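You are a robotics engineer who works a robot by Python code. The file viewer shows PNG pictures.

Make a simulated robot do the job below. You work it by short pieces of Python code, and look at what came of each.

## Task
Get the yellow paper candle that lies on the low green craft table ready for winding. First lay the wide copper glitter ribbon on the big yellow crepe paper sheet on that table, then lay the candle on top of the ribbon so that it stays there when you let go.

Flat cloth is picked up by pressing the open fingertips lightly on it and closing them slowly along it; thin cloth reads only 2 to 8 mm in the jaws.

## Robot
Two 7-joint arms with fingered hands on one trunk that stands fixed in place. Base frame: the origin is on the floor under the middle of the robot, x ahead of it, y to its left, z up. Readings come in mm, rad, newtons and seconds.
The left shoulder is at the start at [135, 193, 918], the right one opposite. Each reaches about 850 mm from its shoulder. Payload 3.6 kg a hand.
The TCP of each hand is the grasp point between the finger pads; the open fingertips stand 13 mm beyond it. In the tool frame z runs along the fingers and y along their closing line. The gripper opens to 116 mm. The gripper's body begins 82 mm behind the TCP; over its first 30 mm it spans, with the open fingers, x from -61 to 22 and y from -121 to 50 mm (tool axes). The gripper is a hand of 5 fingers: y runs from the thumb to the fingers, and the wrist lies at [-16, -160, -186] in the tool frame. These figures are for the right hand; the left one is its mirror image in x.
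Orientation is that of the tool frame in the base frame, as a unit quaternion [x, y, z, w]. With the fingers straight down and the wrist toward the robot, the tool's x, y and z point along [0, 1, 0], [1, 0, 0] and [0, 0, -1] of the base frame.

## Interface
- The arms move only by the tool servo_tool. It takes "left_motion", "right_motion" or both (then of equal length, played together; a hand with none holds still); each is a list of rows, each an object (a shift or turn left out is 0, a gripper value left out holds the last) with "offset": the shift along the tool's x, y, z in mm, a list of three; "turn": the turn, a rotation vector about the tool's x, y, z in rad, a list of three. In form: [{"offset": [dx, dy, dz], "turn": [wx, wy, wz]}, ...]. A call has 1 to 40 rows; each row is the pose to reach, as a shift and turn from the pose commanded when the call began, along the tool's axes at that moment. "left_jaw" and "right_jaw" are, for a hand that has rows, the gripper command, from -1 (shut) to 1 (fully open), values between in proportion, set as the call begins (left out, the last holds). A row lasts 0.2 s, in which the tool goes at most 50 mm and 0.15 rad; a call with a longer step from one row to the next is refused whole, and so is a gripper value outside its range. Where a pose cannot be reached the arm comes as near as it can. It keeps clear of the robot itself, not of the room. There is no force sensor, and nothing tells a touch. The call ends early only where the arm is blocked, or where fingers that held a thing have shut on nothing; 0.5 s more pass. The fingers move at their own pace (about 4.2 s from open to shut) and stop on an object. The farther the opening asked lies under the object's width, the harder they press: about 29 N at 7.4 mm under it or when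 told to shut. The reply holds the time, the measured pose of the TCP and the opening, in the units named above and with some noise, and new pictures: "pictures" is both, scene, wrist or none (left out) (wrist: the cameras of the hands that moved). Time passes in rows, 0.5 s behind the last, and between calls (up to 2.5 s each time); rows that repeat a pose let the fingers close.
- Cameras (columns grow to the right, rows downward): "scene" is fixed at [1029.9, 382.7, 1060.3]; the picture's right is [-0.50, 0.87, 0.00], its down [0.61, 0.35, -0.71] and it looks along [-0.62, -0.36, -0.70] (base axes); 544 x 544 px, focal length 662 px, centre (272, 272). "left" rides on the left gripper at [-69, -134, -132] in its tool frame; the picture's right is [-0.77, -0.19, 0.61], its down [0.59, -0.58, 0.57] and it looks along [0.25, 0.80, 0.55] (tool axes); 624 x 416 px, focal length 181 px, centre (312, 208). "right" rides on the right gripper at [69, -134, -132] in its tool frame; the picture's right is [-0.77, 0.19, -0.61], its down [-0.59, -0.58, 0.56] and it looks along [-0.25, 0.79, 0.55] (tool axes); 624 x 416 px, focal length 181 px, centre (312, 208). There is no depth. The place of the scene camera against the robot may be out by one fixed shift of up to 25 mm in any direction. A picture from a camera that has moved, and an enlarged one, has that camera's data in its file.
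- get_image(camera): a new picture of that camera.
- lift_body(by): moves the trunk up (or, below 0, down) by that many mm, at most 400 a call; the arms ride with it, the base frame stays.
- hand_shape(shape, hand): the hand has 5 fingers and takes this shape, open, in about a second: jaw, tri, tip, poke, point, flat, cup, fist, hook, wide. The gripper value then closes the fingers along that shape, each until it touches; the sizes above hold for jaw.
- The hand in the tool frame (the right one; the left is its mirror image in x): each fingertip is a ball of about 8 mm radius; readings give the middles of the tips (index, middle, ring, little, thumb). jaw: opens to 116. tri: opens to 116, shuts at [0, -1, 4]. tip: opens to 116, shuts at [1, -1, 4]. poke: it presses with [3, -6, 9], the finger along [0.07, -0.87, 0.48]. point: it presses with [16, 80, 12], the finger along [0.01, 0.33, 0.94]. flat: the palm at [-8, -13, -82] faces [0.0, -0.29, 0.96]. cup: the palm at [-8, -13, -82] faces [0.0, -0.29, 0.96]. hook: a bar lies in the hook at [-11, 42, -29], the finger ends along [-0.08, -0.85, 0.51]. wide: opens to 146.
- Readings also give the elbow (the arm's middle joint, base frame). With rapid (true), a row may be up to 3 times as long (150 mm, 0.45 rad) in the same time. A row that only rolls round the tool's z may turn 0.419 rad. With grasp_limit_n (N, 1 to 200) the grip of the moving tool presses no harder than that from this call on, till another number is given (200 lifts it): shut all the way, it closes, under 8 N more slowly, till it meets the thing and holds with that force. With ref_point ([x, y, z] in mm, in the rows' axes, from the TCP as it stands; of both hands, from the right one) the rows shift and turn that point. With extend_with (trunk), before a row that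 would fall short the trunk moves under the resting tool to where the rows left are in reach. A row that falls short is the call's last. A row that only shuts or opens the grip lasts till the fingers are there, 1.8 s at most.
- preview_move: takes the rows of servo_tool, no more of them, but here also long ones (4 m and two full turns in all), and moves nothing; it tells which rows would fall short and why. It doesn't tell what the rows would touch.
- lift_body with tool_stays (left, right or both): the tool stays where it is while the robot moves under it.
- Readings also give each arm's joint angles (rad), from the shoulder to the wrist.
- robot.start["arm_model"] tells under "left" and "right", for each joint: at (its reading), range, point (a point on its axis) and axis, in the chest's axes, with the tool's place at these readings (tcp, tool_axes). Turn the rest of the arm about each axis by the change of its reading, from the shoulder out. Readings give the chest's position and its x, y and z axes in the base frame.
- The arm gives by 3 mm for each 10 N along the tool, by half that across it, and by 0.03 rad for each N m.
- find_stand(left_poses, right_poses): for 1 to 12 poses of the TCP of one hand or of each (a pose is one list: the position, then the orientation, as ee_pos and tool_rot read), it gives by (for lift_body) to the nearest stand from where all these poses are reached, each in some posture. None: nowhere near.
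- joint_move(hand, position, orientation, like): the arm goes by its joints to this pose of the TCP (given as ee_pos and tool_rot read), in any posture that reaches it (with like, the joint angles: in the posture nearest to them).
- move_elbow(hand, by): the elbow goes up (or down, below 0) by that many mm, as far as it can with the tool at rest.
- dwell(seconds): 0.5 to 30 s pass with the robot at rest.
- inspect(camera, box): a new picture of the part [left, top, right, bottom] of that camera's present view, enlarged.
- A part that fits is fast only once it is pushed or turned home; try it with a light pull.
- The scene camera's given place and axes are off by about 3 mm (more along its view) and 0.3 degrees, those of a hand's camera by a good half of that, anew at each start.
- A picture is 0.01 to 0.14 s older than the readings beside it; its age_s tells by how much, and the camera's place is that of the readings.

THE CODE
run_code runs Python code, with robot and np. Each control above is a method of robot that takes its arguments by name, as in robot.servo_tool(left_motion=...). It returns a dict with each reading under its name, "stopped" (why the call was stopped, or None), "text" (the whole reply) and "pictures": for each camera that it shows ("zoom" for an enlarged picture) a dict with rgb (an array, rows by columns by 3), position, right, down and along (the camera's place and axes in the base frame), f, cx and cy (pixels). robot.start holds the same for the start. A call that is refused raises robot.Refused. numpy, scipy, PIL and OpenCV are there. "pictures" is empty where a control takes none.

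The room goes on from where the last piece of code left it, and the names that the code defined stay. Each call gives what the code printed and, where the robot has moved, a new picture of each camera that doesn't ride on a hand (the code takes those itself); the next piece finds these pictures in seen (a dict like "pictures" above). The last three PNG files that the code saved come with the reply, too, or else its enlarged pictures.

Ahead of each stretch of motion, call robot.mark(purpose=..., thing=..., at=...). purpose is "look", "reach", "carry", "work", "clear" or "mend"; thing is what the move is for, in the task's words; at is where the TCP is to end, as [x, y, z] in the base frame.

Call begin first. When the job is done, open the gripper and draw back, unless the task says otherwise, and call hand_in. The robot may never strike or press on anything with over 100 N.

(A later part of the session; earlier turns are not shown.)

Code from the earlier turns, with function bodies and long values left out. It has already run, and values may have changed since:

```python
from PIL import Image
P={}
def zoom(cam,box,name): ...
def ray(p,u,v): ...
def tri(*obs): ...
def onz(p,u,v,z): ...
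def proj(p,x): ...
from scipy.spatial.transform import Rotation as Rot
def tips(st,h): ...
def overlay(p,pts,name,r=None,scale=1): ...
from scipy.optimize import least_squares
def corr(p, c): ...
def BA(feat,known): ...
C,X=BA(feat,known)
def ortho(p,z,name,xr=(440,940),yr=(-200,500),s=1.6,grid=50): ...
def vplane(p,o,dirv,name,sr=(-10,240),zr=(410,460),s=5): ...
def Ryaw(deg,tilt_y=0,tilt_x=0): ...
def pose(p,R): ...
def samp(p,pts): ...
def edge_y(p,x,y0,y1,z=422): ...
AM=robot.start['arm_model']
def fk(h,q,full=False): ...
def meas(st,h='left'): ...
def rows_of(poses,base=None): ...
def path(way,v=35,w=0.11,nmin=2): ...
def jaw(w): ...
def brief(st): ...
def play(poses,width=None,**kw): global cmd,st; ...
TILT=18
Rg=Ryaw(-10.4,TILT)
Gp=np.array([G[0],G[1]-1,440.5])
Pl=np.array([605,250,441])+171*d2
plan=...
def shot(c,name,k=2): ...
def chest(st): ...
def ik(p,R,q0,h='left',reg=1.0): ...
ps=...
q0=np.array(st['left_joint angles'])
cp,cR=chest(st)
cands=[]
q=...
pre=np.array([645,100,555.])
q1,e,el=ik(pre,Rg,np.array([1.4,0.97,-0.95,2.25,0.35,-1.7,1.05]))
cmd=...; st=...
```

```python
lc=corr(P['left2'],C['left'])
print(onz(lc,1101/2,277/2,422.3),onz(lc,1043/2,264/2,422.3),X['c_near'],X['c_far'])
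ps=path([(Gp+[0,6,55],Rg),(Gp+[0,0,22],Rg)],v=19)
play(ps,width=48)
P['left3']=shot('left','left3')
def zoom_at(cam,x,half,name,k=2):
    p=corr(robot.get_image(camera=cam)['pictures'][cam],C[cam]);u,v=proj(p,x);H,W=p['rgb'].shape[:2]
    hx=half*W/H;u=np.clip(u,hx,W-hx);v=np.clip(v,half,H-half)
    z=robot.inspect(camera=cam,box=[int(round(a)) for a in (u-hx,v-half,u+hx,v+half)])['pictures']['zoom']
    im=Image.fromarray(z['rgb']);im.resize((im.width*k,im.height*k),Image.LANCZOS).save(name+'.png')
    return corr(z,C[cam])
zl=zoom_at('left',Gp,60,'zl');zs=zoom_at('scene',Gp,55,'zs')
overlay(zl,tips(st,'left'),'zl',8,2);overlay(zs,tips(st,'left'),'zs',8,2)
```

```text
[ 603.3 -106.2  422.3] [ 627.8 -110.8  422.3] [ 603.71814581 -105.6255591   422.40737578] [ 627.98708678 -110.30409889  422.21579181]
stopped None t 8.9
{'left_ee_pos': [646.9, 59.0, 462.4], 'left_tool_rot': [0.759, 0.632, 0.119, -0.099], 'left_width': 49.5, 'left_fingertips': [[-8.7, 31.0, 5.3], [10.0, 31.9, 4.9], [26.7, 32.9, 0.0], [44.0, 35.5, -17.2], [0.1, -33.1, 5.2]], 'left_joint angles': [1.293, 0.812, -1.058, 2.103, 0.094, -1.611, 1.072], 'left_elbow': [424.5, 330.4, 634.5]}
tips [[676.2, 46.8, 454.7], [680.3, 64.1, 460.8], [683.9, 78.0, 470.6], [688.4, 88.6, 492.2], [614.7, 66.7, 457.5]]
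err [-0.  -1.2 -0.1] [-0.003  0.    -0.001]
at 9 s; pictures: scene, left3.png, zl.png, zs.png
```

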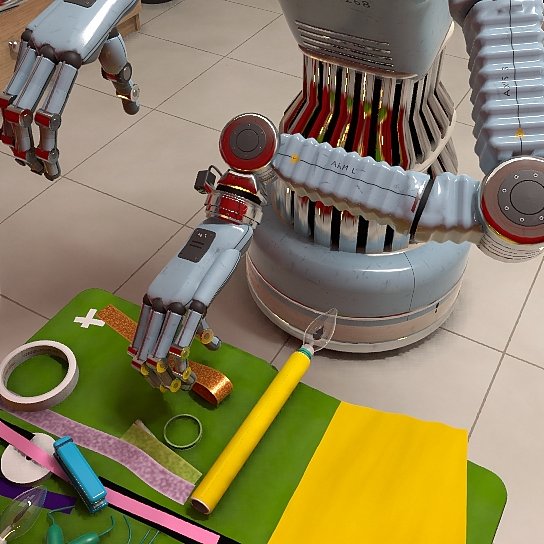

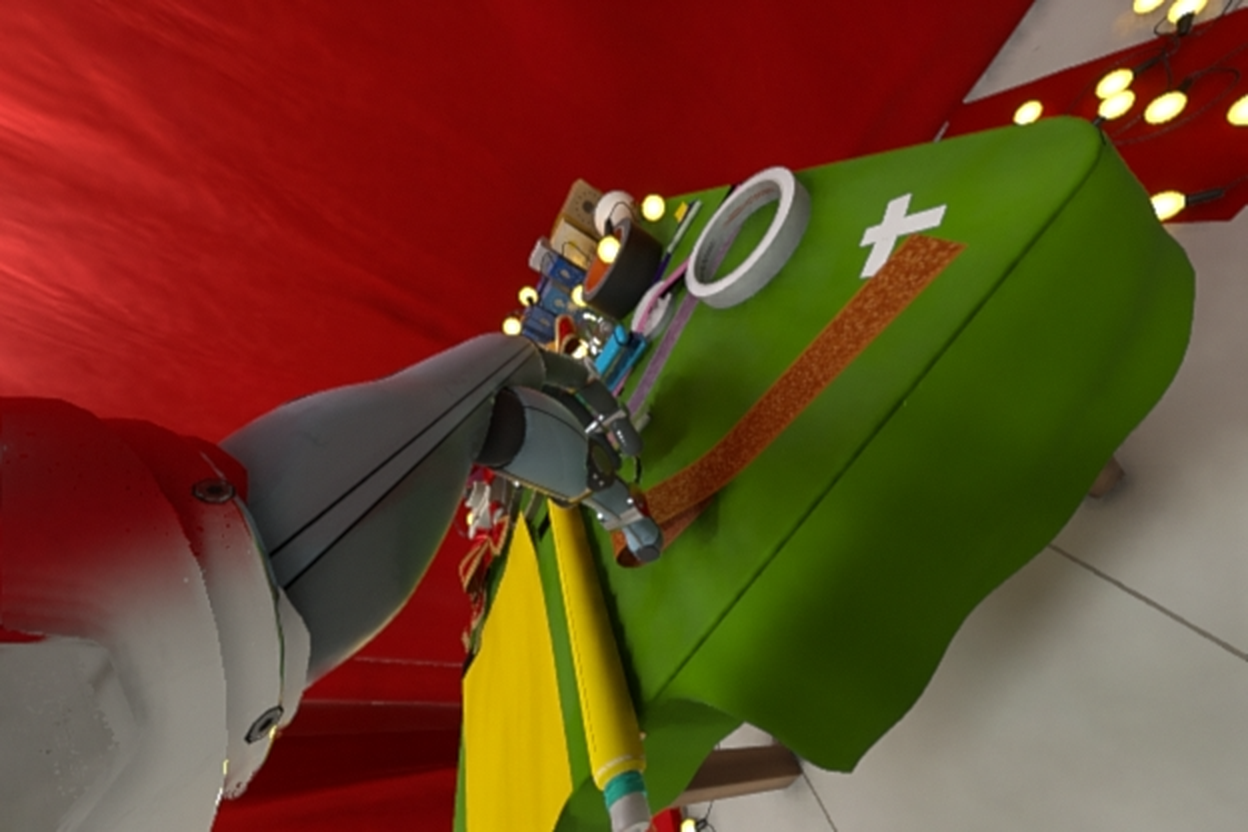

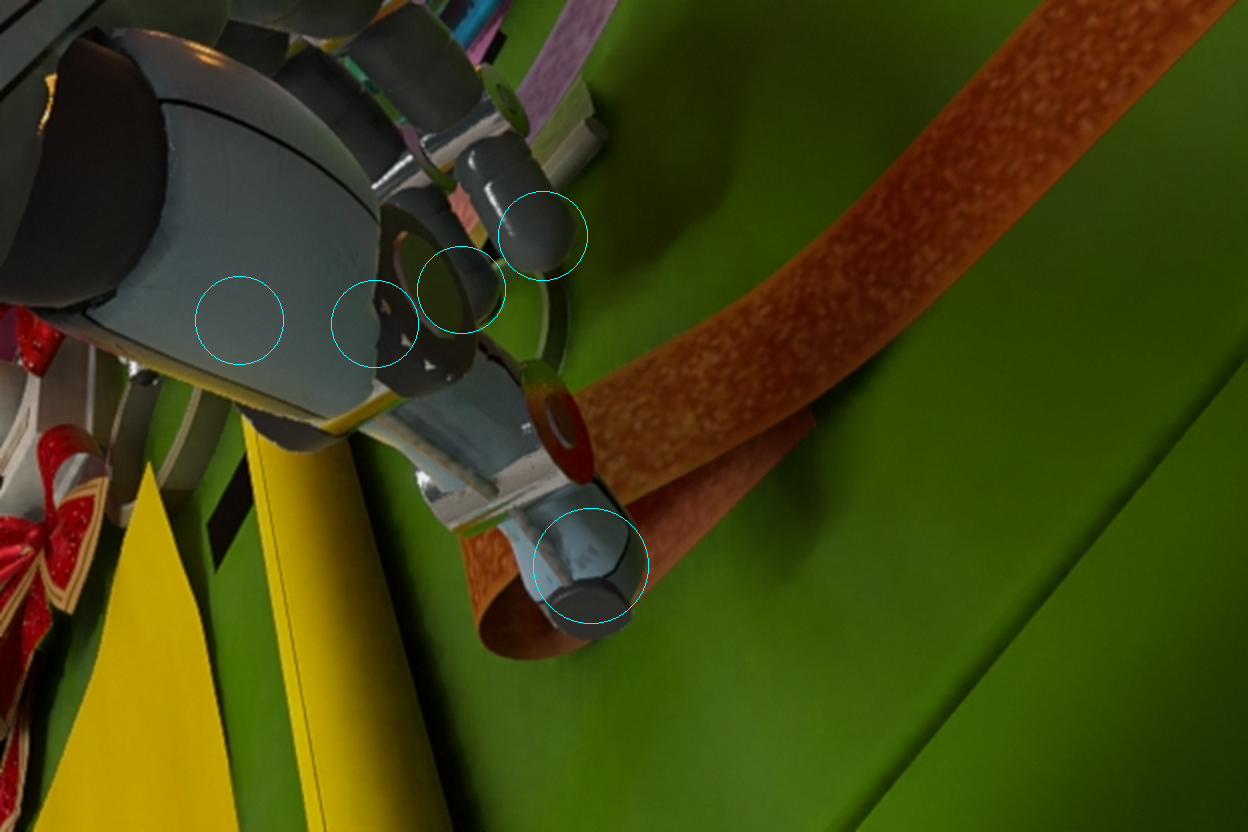

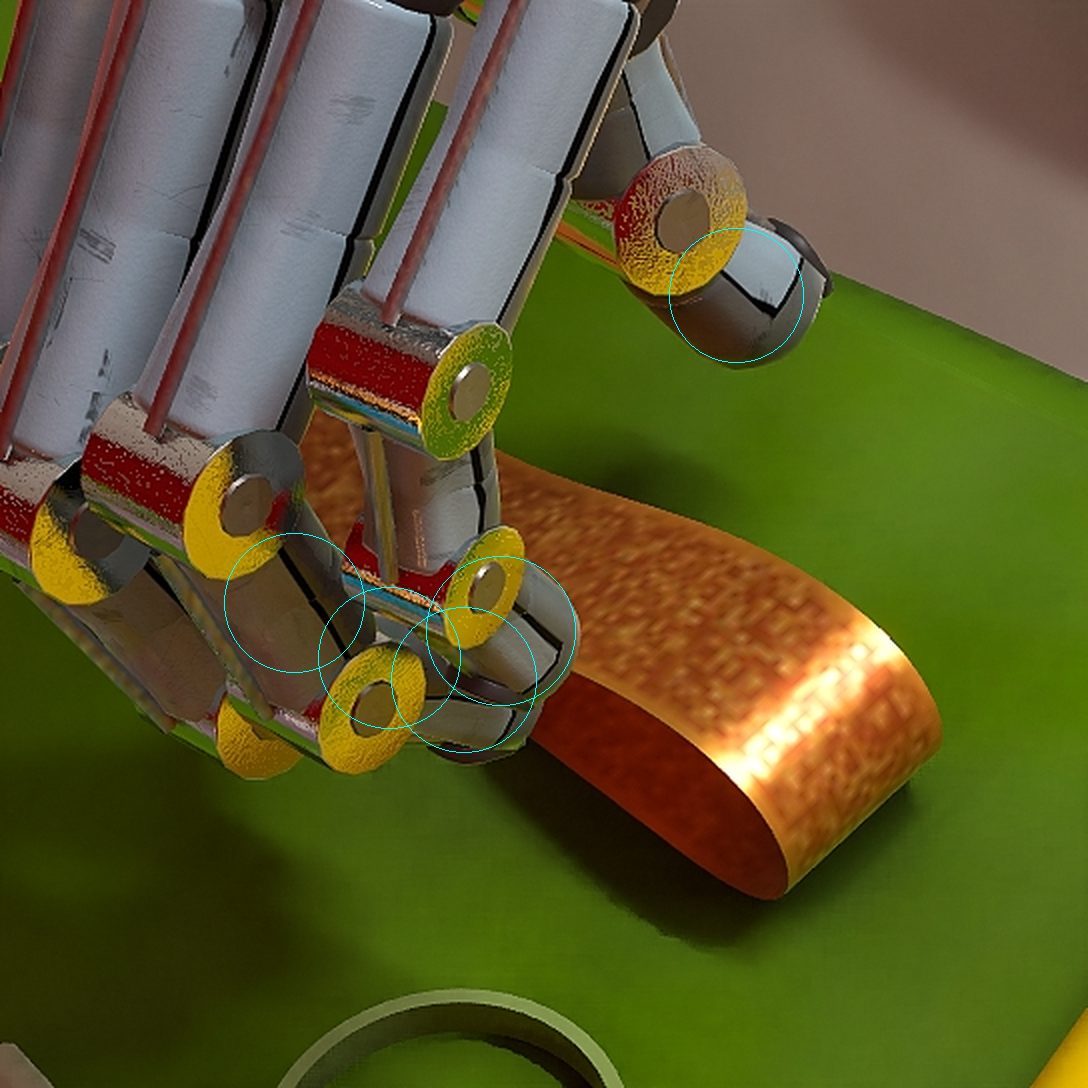

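```python
Gp=np.array([647.2,60.5,441.5])
play(path([(Gp,Rg)],v=9))
play([cmd]*2,width=14,grasp_limit_n=6)
zl=zoom_at('left',Gp,60,'zl');zs=zoom_at('scene',Gp,55,'zs');zr=zoom_at('right',Gp,45,'zr')
```

```text
stopped None t 10.1
{'left_ee_pos': [646.3, 60.4, 441.2], 'left_tool_rot': [0.759, 0.632, 0.12, -0.099], 'left_width': 49.5, 'left_fingertips': [[-8.7, 31.0, 5.3], [10.0, 31.9, 4.9], [26.7, 32.9, 0.0], [44.0, 35.5, -17.2], [0.1, -33.1, 5.2]], 'left_joint angles': [1.262, 0.798, -1.079, 2.061, 0.051, -1.566, 1.084], 'left_elbow': [418.0, 331.3, 624.9]}
tips [[675.6, 48.2, 433.5], [679.7, 65.5, 439.7], [683.2, 79.4, 449.5], [687.8, 89.9, 471.1], [614.1, 68.1, 436.2]]
err [-0.9 -0.1 -0.3] [-0.002 -0.001 -0.001]
stopped None t 11.6
{'left_ee_pos': [646.6, 60.4, 440.8], 'left_tool_rot': [0.759, 0.632, 0.119, -0.099], 'left_width': 11.3, 'left_fingertips': [[-8.9, 11.9, 3.6], [9.7, 14.3, 4.2], [27.8, 10.2, 0.3], [43.9, 13.5, -15.7], [-0.7, -12.7, 3.1]], 'left_joint angles': [1.262, 0.798, -1.079, 2.059, 0.051, -1.564, 1.084], 'left_elbow': [418.0, 331.3, 624.9]}
tips [[657.0, 51.0, 434.7], [662.6, 68.2, 439.8], [661.4, 84.7, 449.0], [666.6, 94.3, 469.2], [634.2, 63.0, 437.6]]
err [-0.6 -0.1 -0.7] [-0.003  0.    -0.001]
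at 12 s; pictures: scene, zl.png, zs.png, zr.png
```

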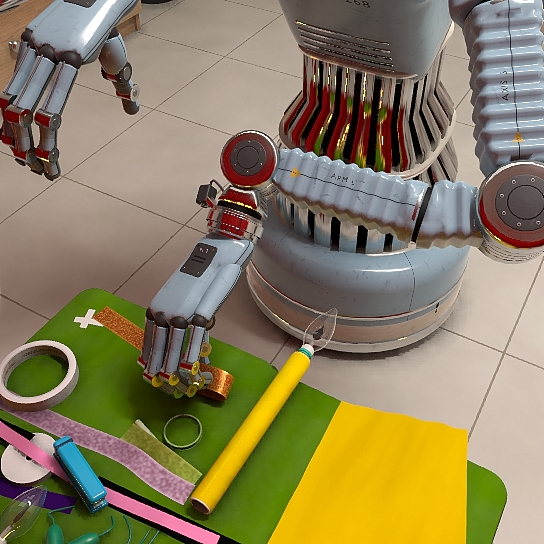

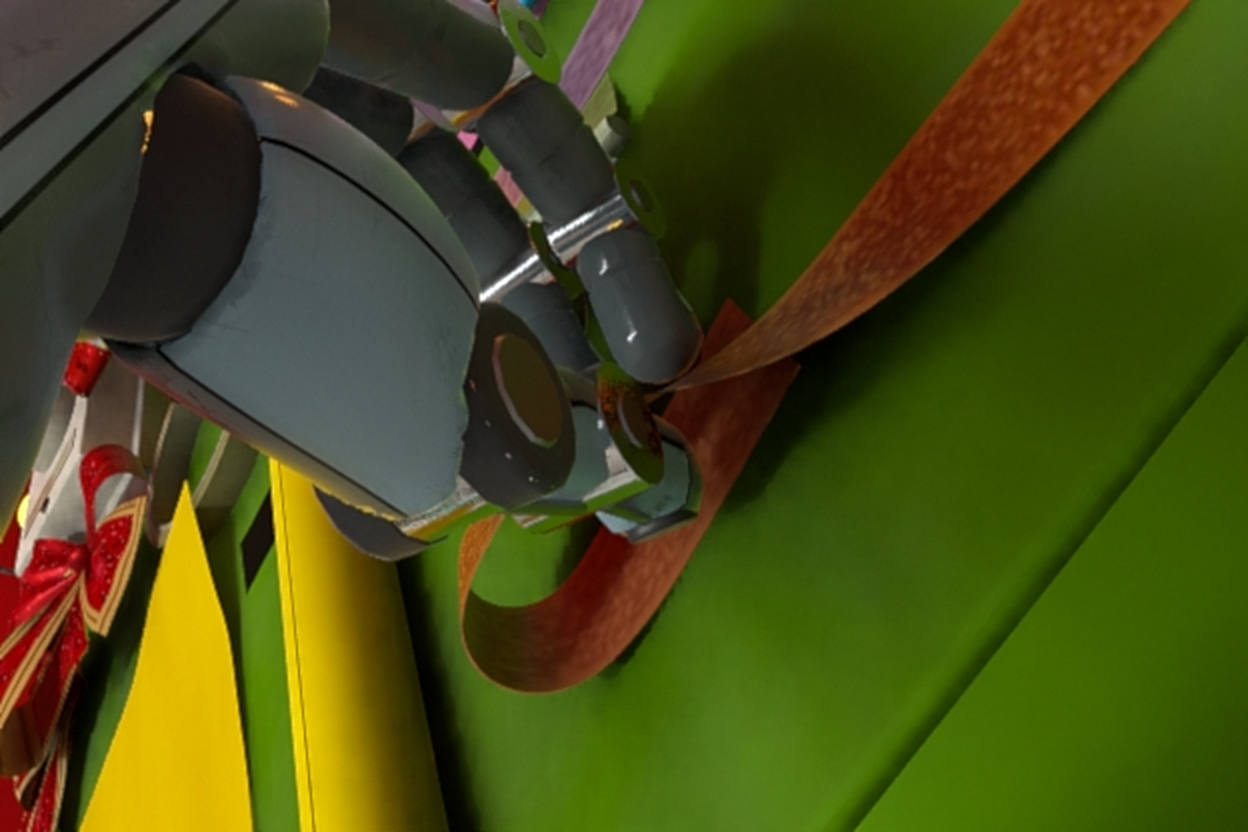

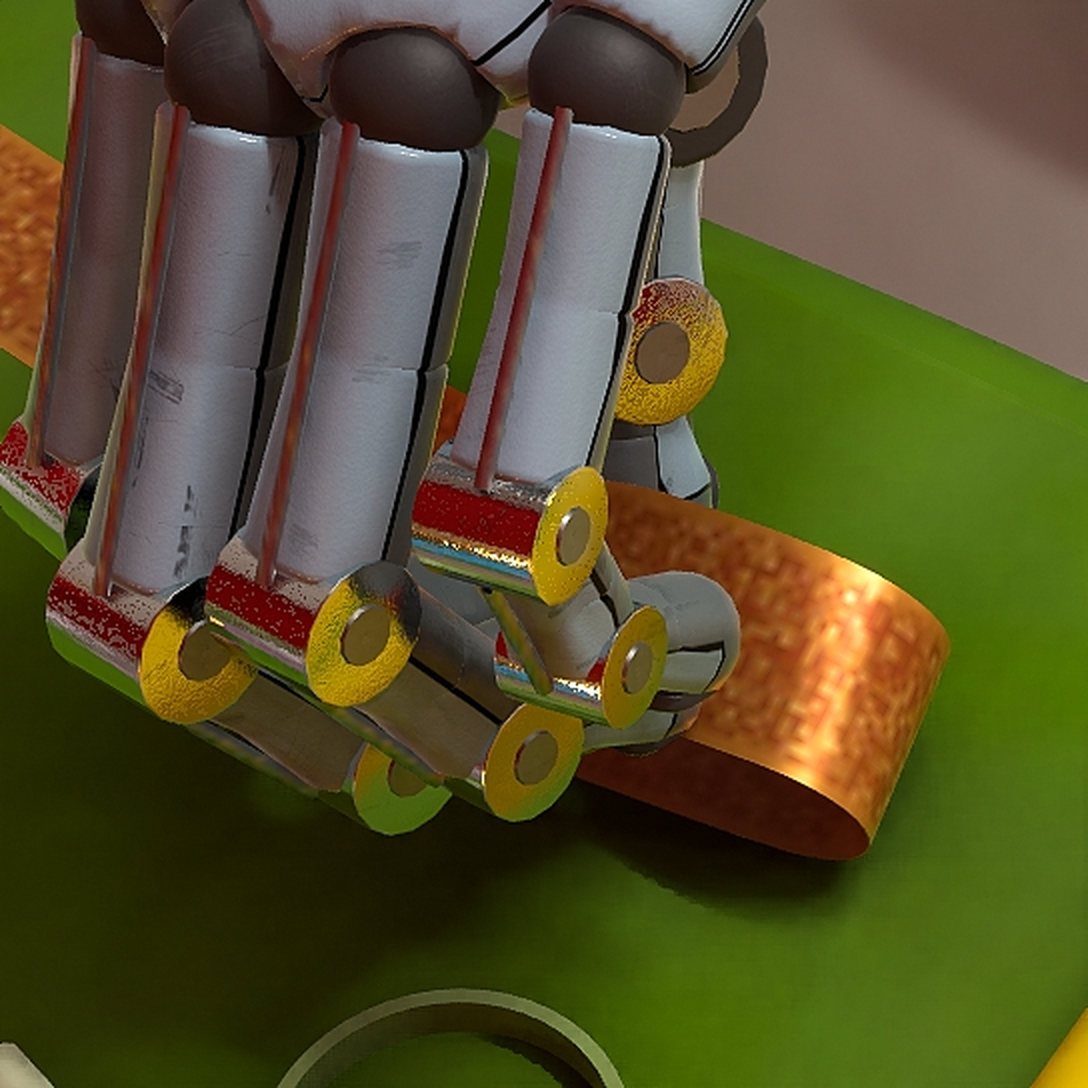

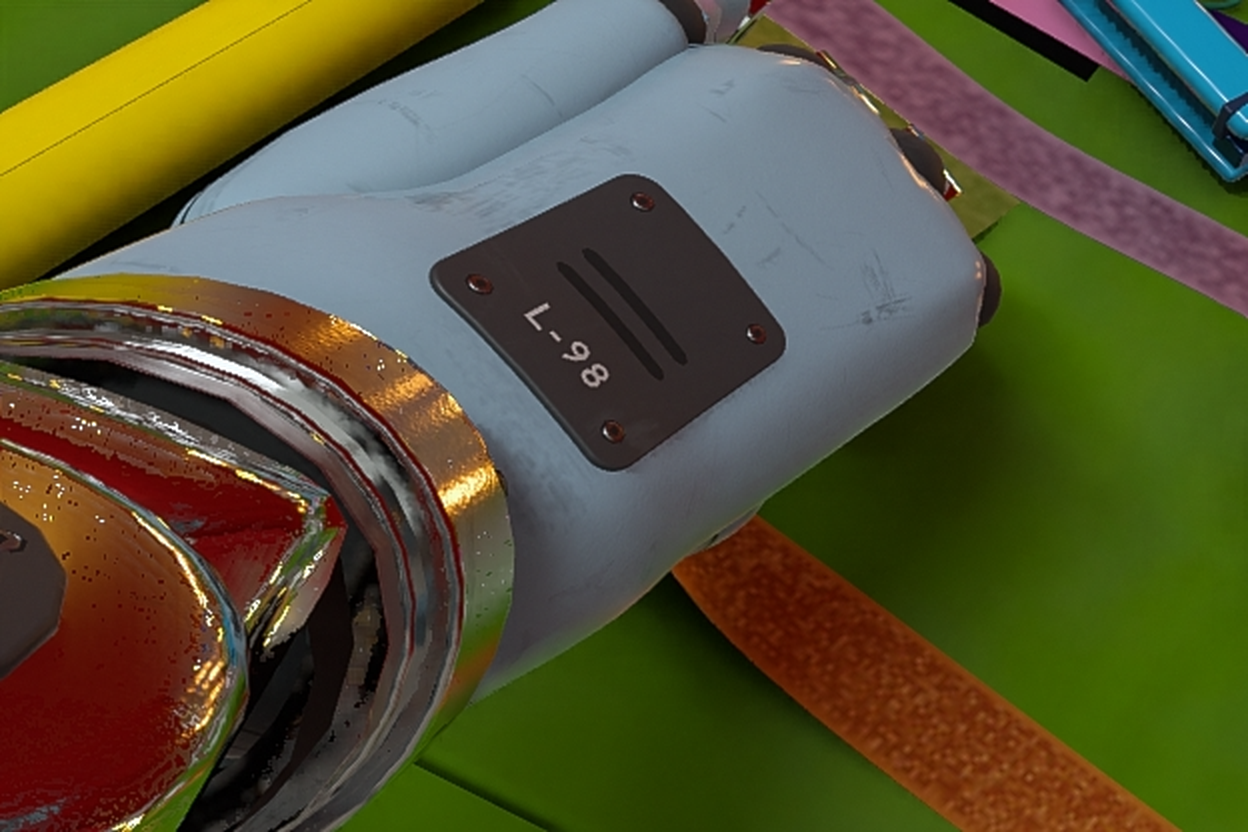

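```python
play([cmd]*2,width=0,grasp_limit_n=10)
zl=zoom_at('left',Gp,60,'zl');zs=zoom_at('scene',Gp+[0,-50,0],90,'zs');_=shot('left','left4')
```

```text
stopped None t 12.5
{'left_ee_pos': [646.6, 60.3, 440.8], 'left_tool_rot': [0.759, 0.632, 0.119, -0.099], 'left_width': 13.3, 'left_fingertips': [[-8.1, 8.2, 2.8], [10.1, 9.7, 3.8], [26.6, 6.7, 0.6], [43.5, 9.7, -15.9], [0.6, -7.5, 2.9]], 'left_joint angles': [1.262, 0.798, -1.079, 2.059, 0.051, -1.564, 1.084], 'left_elbow': [418.0, 331.3, 624.9]}
tips [[653.4, 52.1, 435.7], [658.1, 69.1, 440.3], [657.8, 84.2, 448.4], [662.8, 94.5, 469.2], [639.5, 63.1, 438.2]]
err [-0.6 -0.2 -0.7] [-0.003  0.    -0.001]
at 13 s; pictures: scene, zl.png, zs.png, left4.png
```

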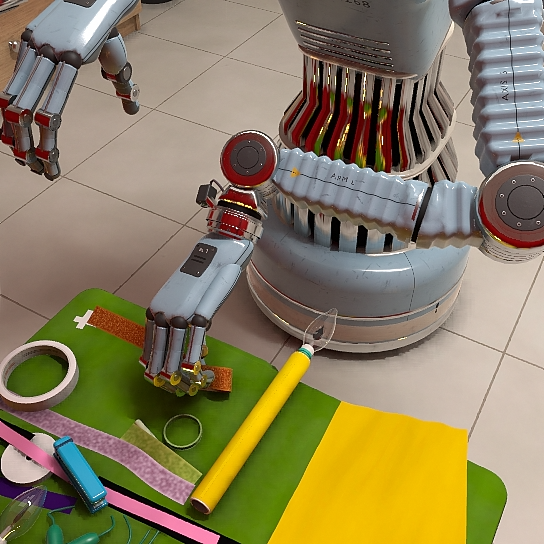

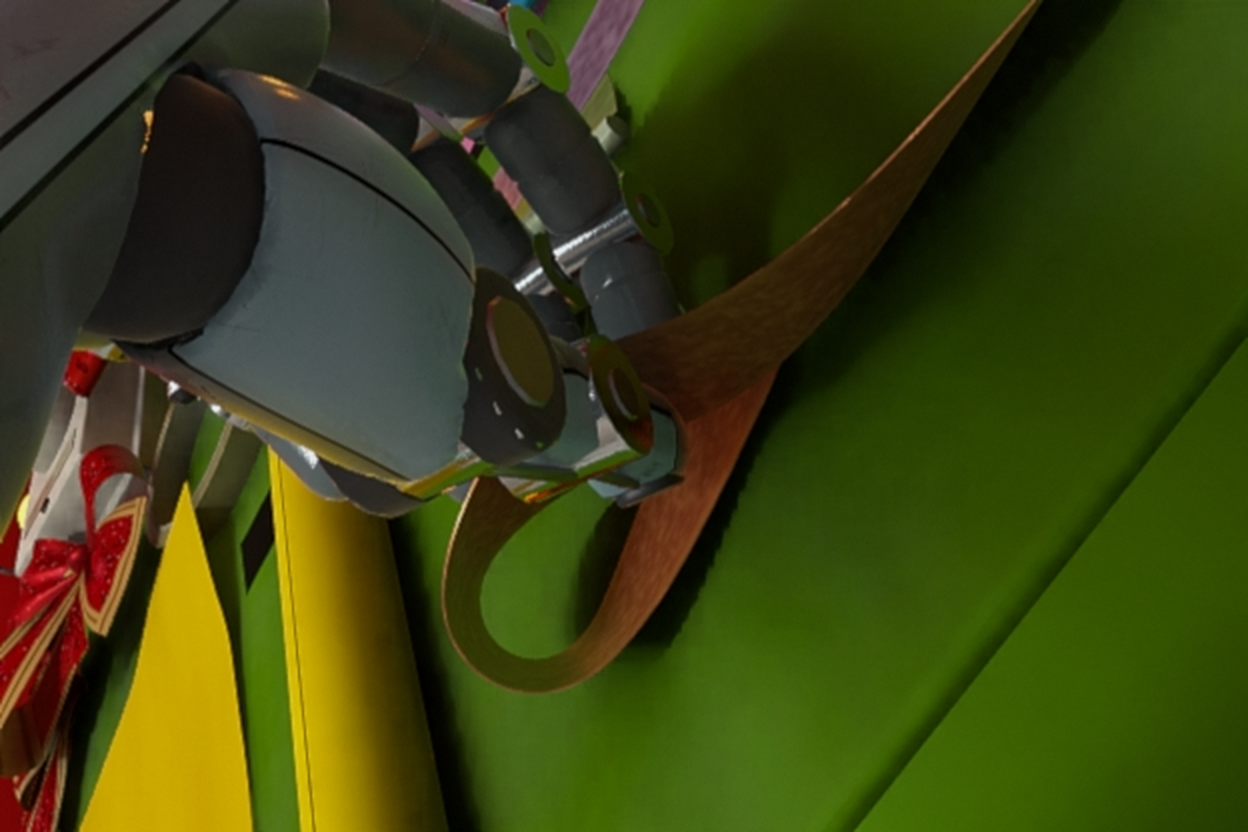

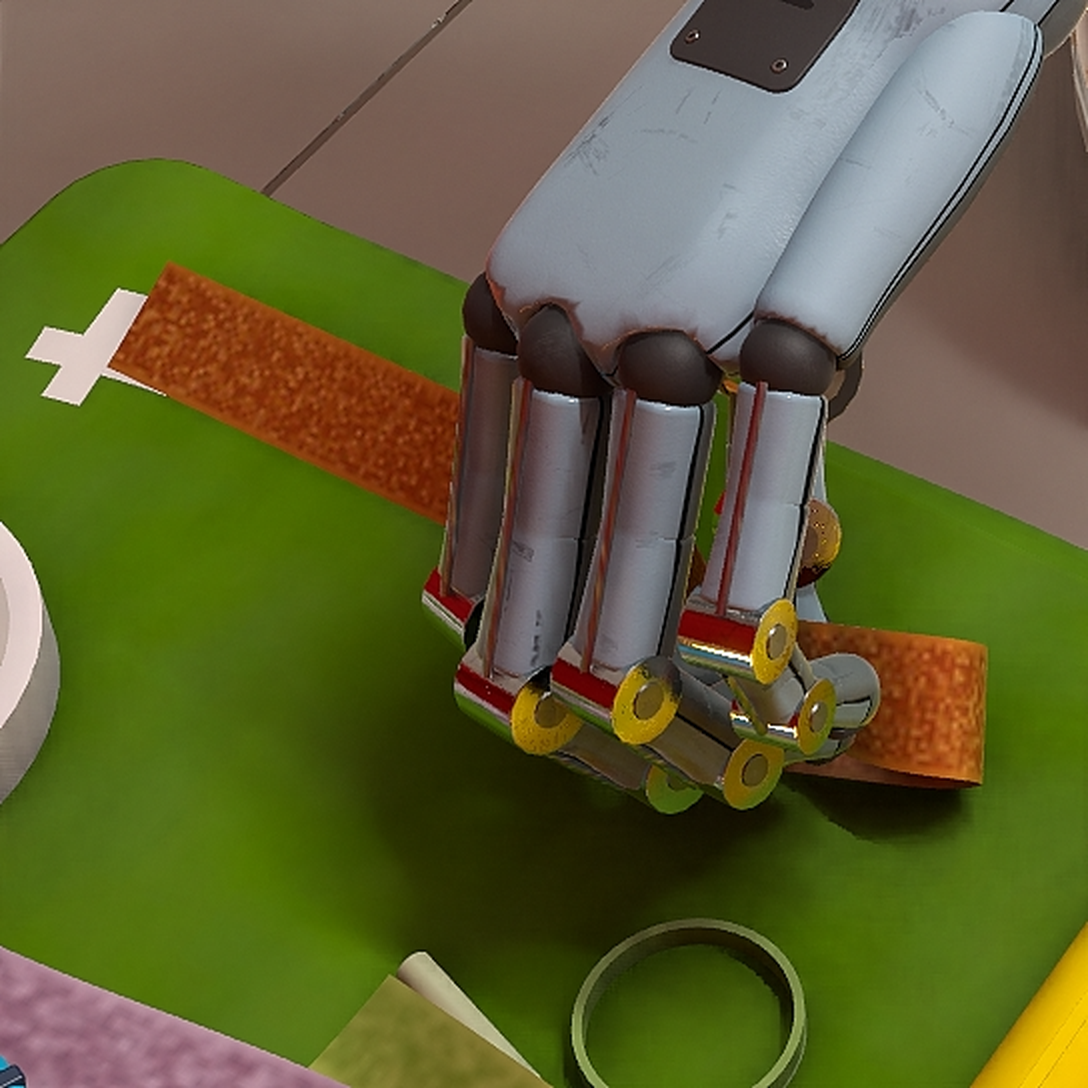

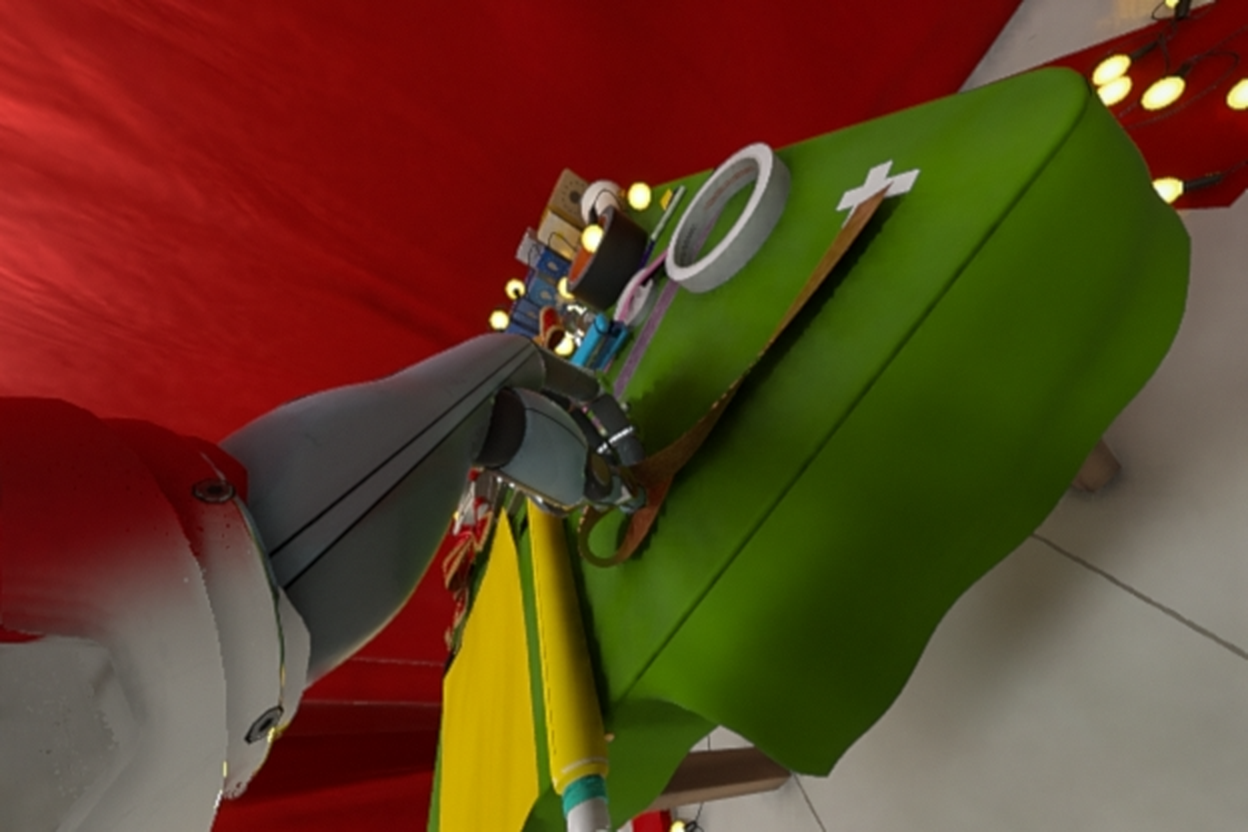

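```python
robot.mark(purpose='carry',thing='wide copper glitter ribbon',at=[float(v) for v in Pl])
play(path([(Gp+[0,3,45],Rg),(Gp+[8,35,100],Ryaw(-13,TILT))],v=22))
zs=zoom_at('scene',cmd[0]+[0,-50,-20],110,'zs');P['left5']=shot('left','left5');P['right5']=shot('right','right5')
```

```text
stopped None t 14.7
{'left_ee_pos': [655.9, 95.8, 540.9], 'left_tool_rot': [0.773, 0.616, 0.12, -0.097], 'left_width': 13.2, 'left_fingertips': [[-8.1, 8.2, 2.8], [10.1, 9.7, 3.8], [27.0, 6.4, -1.1], [42.5, 10.4, -15.3], [0.9, -5.2, 1.6]], 'left_joint angles': [1.361, 0.986, -0.901, 2.251, 0.326, -1.627, 0.976], 'left_elbow': [428.9, 367.5, 682.1]}
tips [[662.4, 87.3, 535.7], [667.8, 104.1, 540.3], [667.8, 119.1, 550.2], [674.1, 128.4, 568.4], [651.1, 98.3, 539.7]]
err [ 0.7  0.3 -0.6] [-0.004  0.003  0.002]
at 16 s; pictures: scene, zs.png, left5.png, right5.png
```

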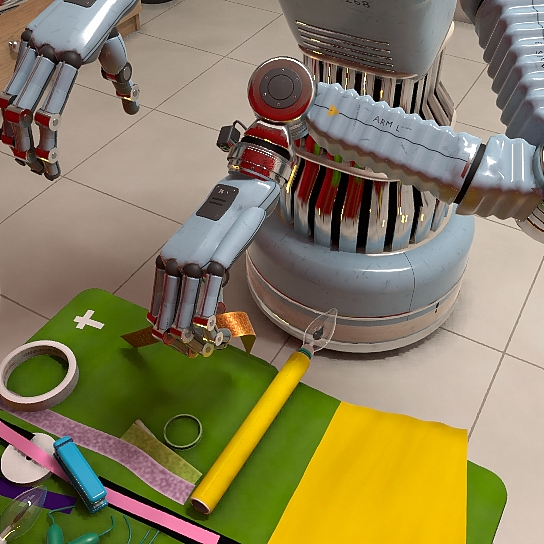

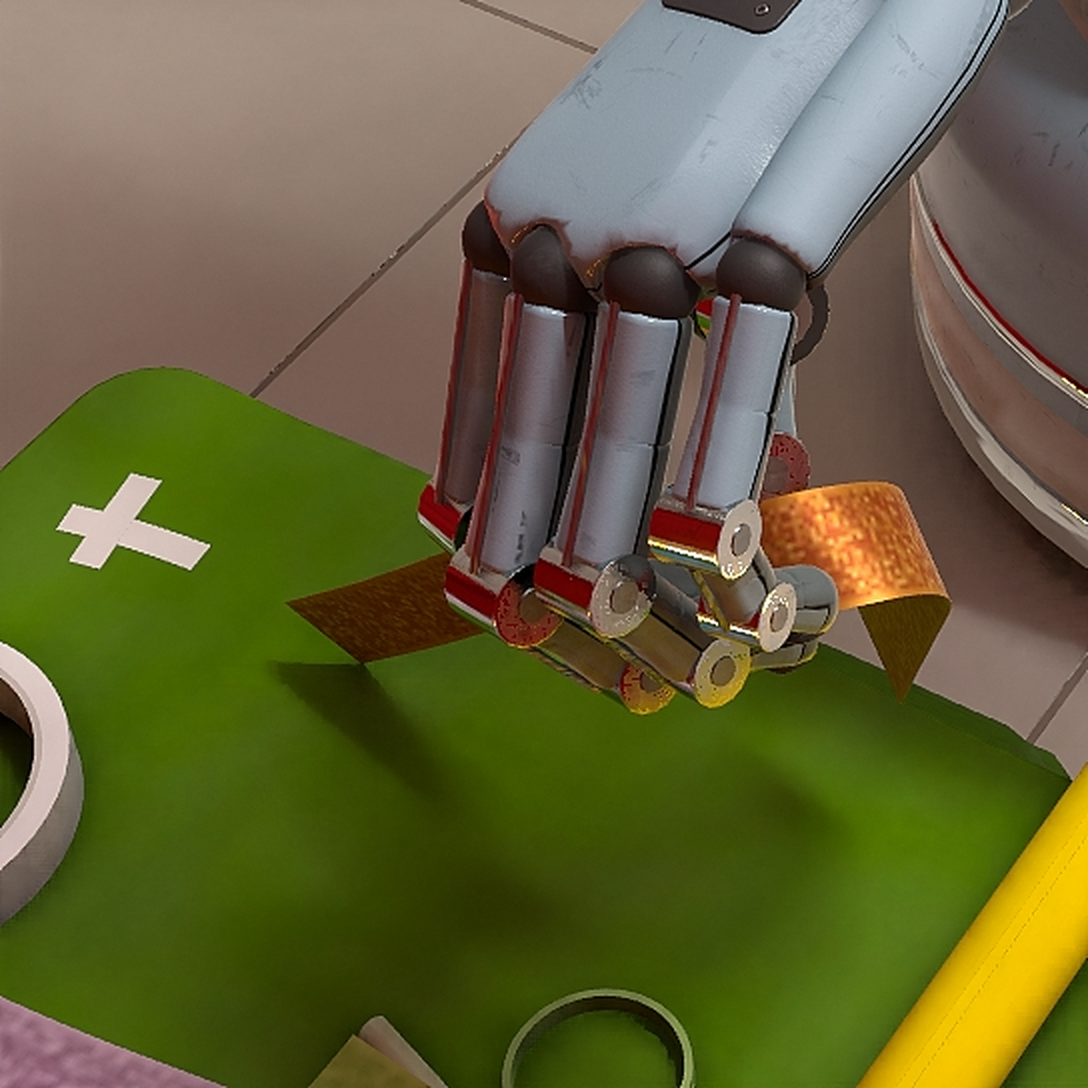

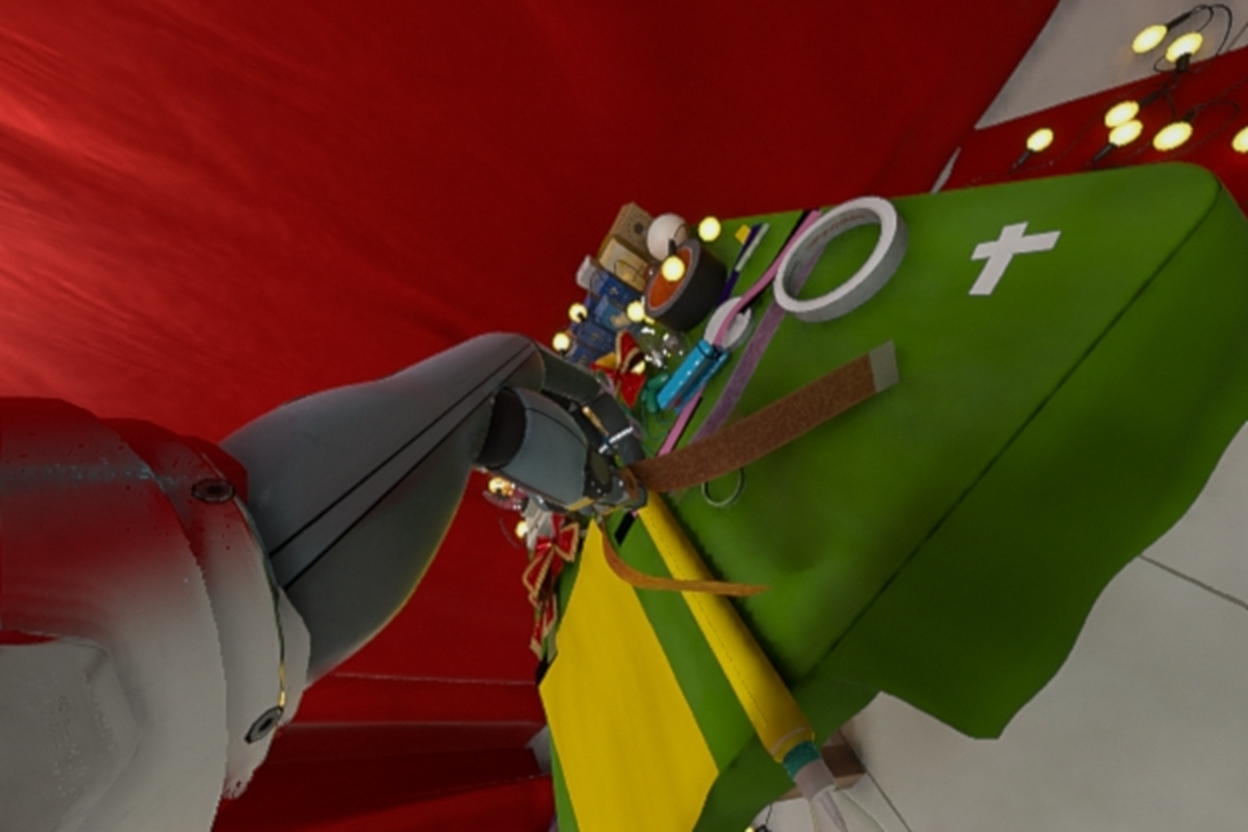

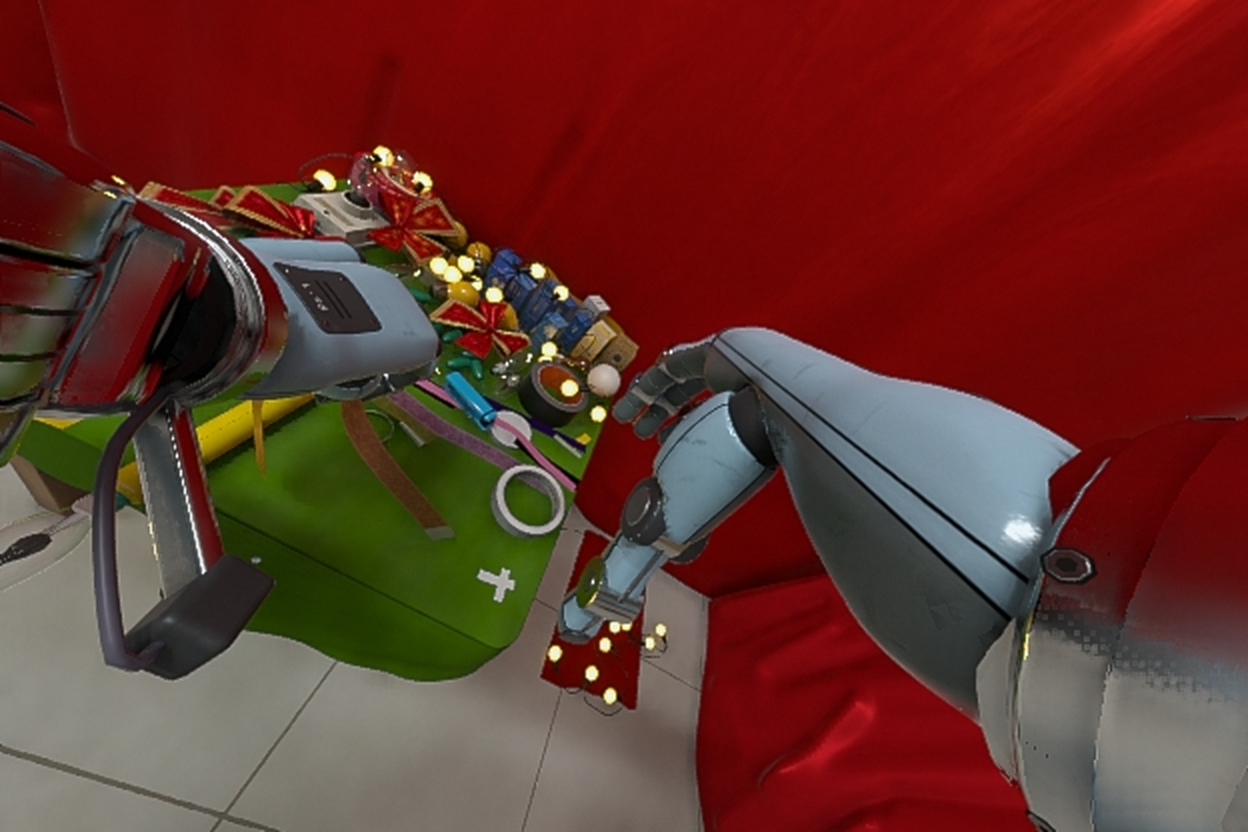

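```python
l5=corr(P['left5'],C['left']);r5=corr(P['right5'],C['right'])
print(tri((zs,287/2,602/2),(l5,892/2,342/2),(r5,455/2,537/2)))
print(tri((zs,365/2,662/2),(l5,899/2,383/2),(r5,431/2,539/2)))
print(tri((zs,903/2,703/2),(l5,768/2,590/2),(r5,263/2,475/2)))
print(tri((zs,903/2,703/2),(l5,740/2,597/2),(r5,258/2,460/2)))
zl=zoom_at('left',[640,100,500],60,'zl');zr=zoom_at('right',[640,70,480],55,'zr');zs=zoom_at('scene',[640,90,510],75,'zs')
```

```text
(array([650.7, -46.3, 441.5]), [0.3, 0.7, 0.9])
(array([645.4, -29.4, 422.9]), [0.3, 0.5, 0.7])
(array([610.6, 107.5, 456. ]), [1.1, 1.7, 1.0])
(array([615.1, 115.3, 466.9]), [2.9, 2.5, 2.1])
at 16 s; pictures: zl.png, zr.png, zs.png
```

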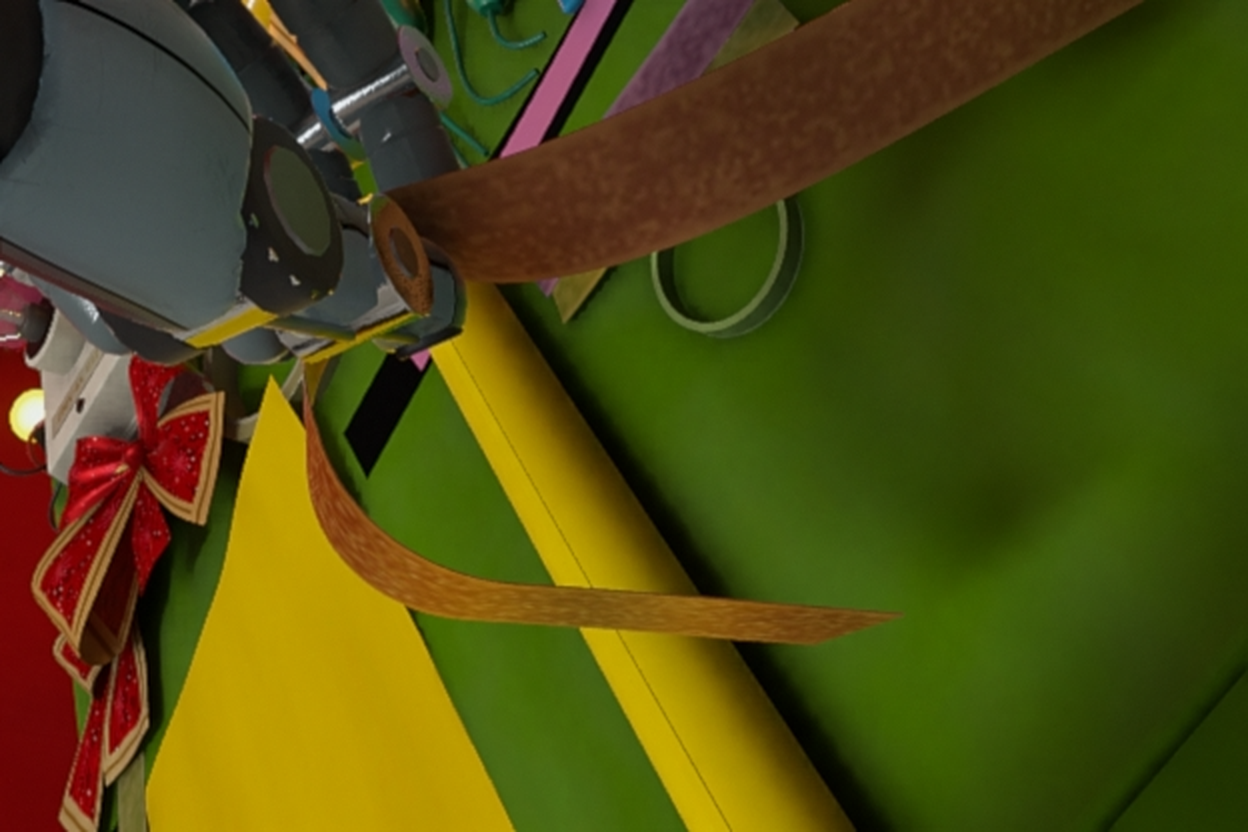

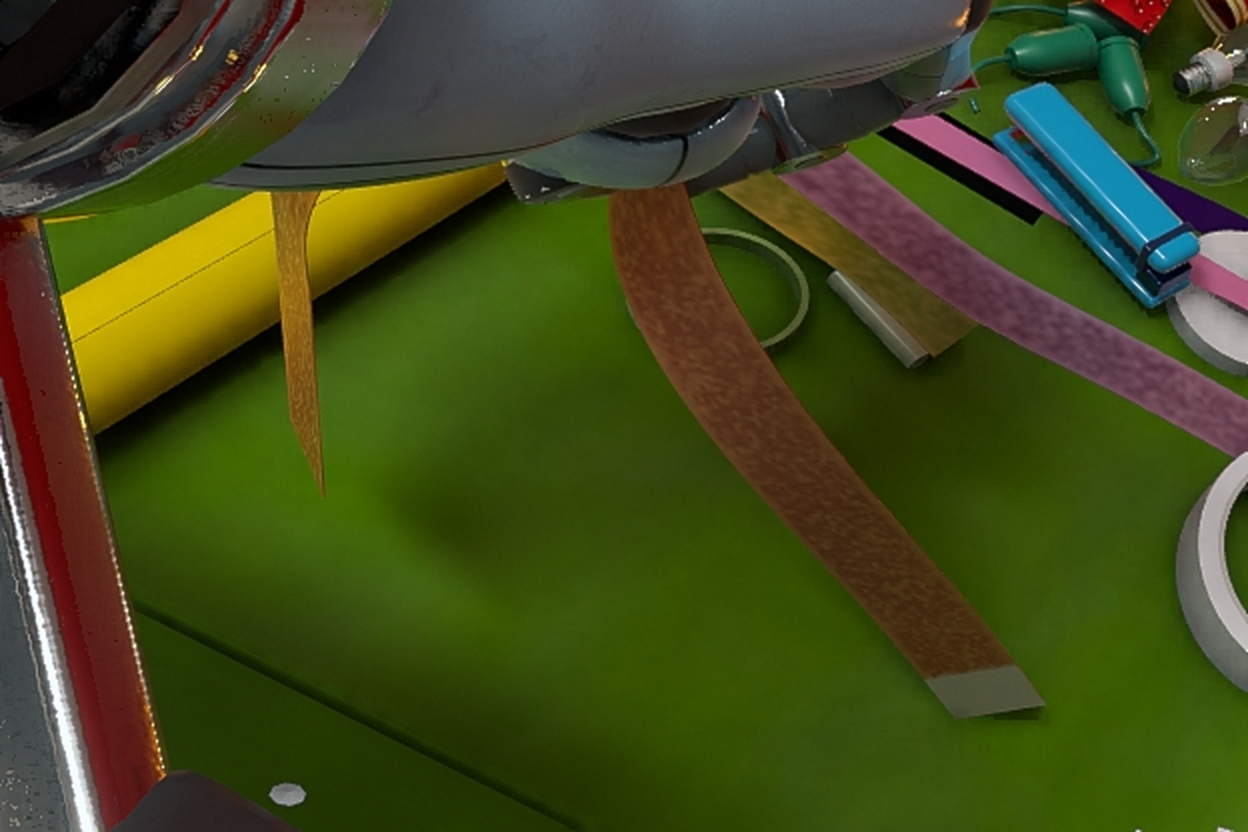

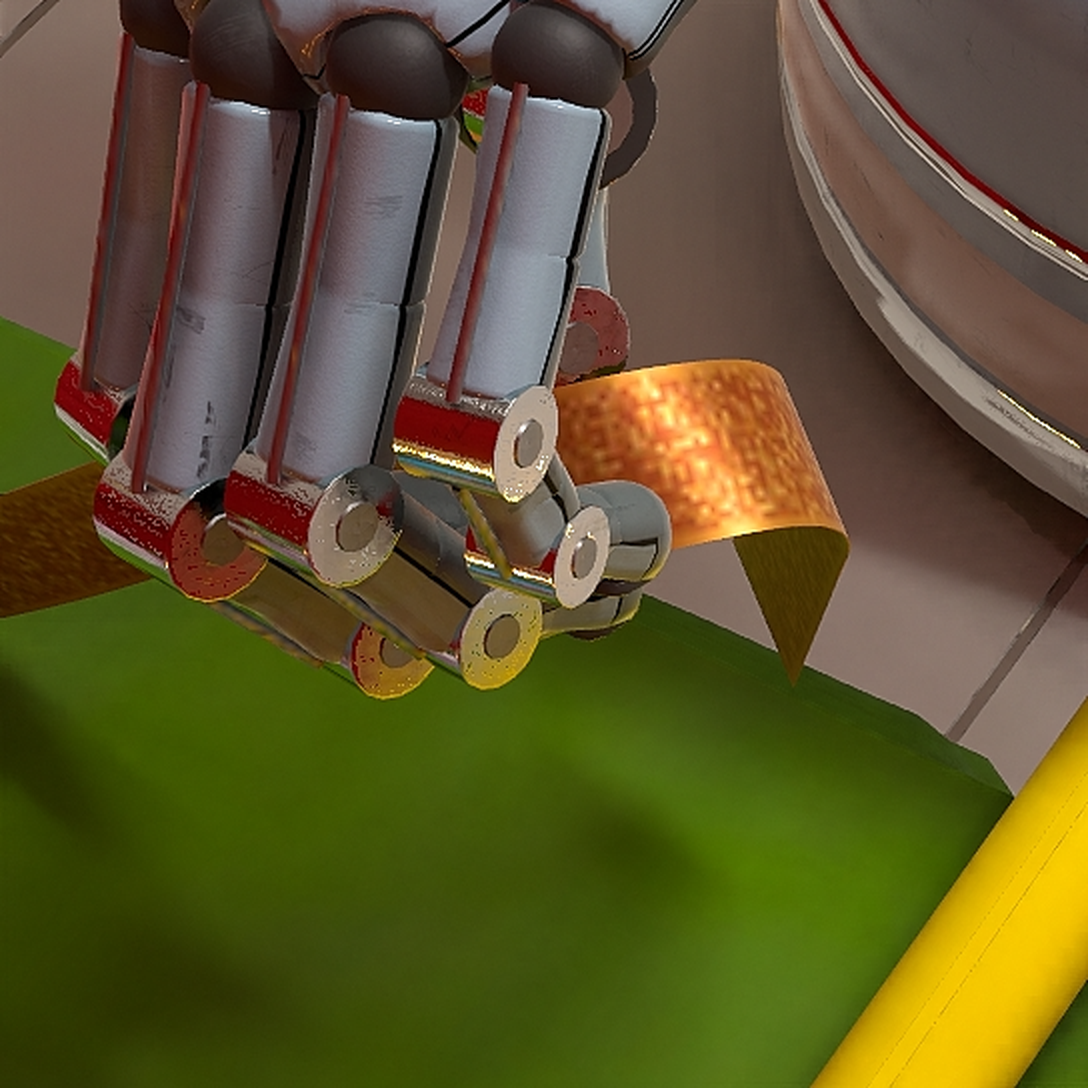

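```python
Rp=Ryaw(-45,TILT,-27)
ps=path([([662,125,595],Ryaw(-17,TILT,-4)),([678,230,630],Ryaw(-31,TILT,-16)),([692,328,605],Rp)],v=32)
pv=robot.preview_move(left_motion=rows_of(ps+[([700,340,530],Rp),([730,367,450],Rp),([705,395,470],Rp)]));print(len(ps),pv['text'])
if 'every row' in pv['text']:
    play(ps)
    zs=zoom_at('scene',cmd[0]+[-30,-30,-70],120,'zs');P['left6']=shot('left','left6');P['right6']=shot('right','right6')
```

```text
13 every row is in reach
left fingertips at the last pose, as now bent (base frame): [[707.0, 383.0, 469.0], [719.0, 396.0, 474.0], [724.0, 412.0, 481.0], [728.0, 423.0, 500.0], [702.0, 399.0, 466.0]]
stopped None t 19.1
{'left_ee_pos': [693.7, 327.5, 605.1], 'left_tool_rot': [0.875, 0.4, 0.226, 0.154], 'left_width': 13.2, 'left_fingertips': [[-8.1, 8.2, 2.8], [10.1, 9.7, 3.8], [27.0, 6.4, -1.1], [42.5, 10.4, -15.3], [0.9, -5.2, 1.6]], 'left_joint angles': [0.223, 1.635, -0.007, 1.759, 0.349, 0.318, 0.805], 'left_elbow': [240.8, 500.8, 802.6]}
tips [[695.6, 315.8, 604.2], [707.6, 328.8, 609.0], [712.8, 344.3, 616.3], [716.9, 355.0, 634.4], [691.8, 331.3, 601.6]]
err [ 1.7 -0.5  0.1] [ 0.     0.006 -0.004]
at 19 s; pictures: scene, zs.png, left6.png, right6.png
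```

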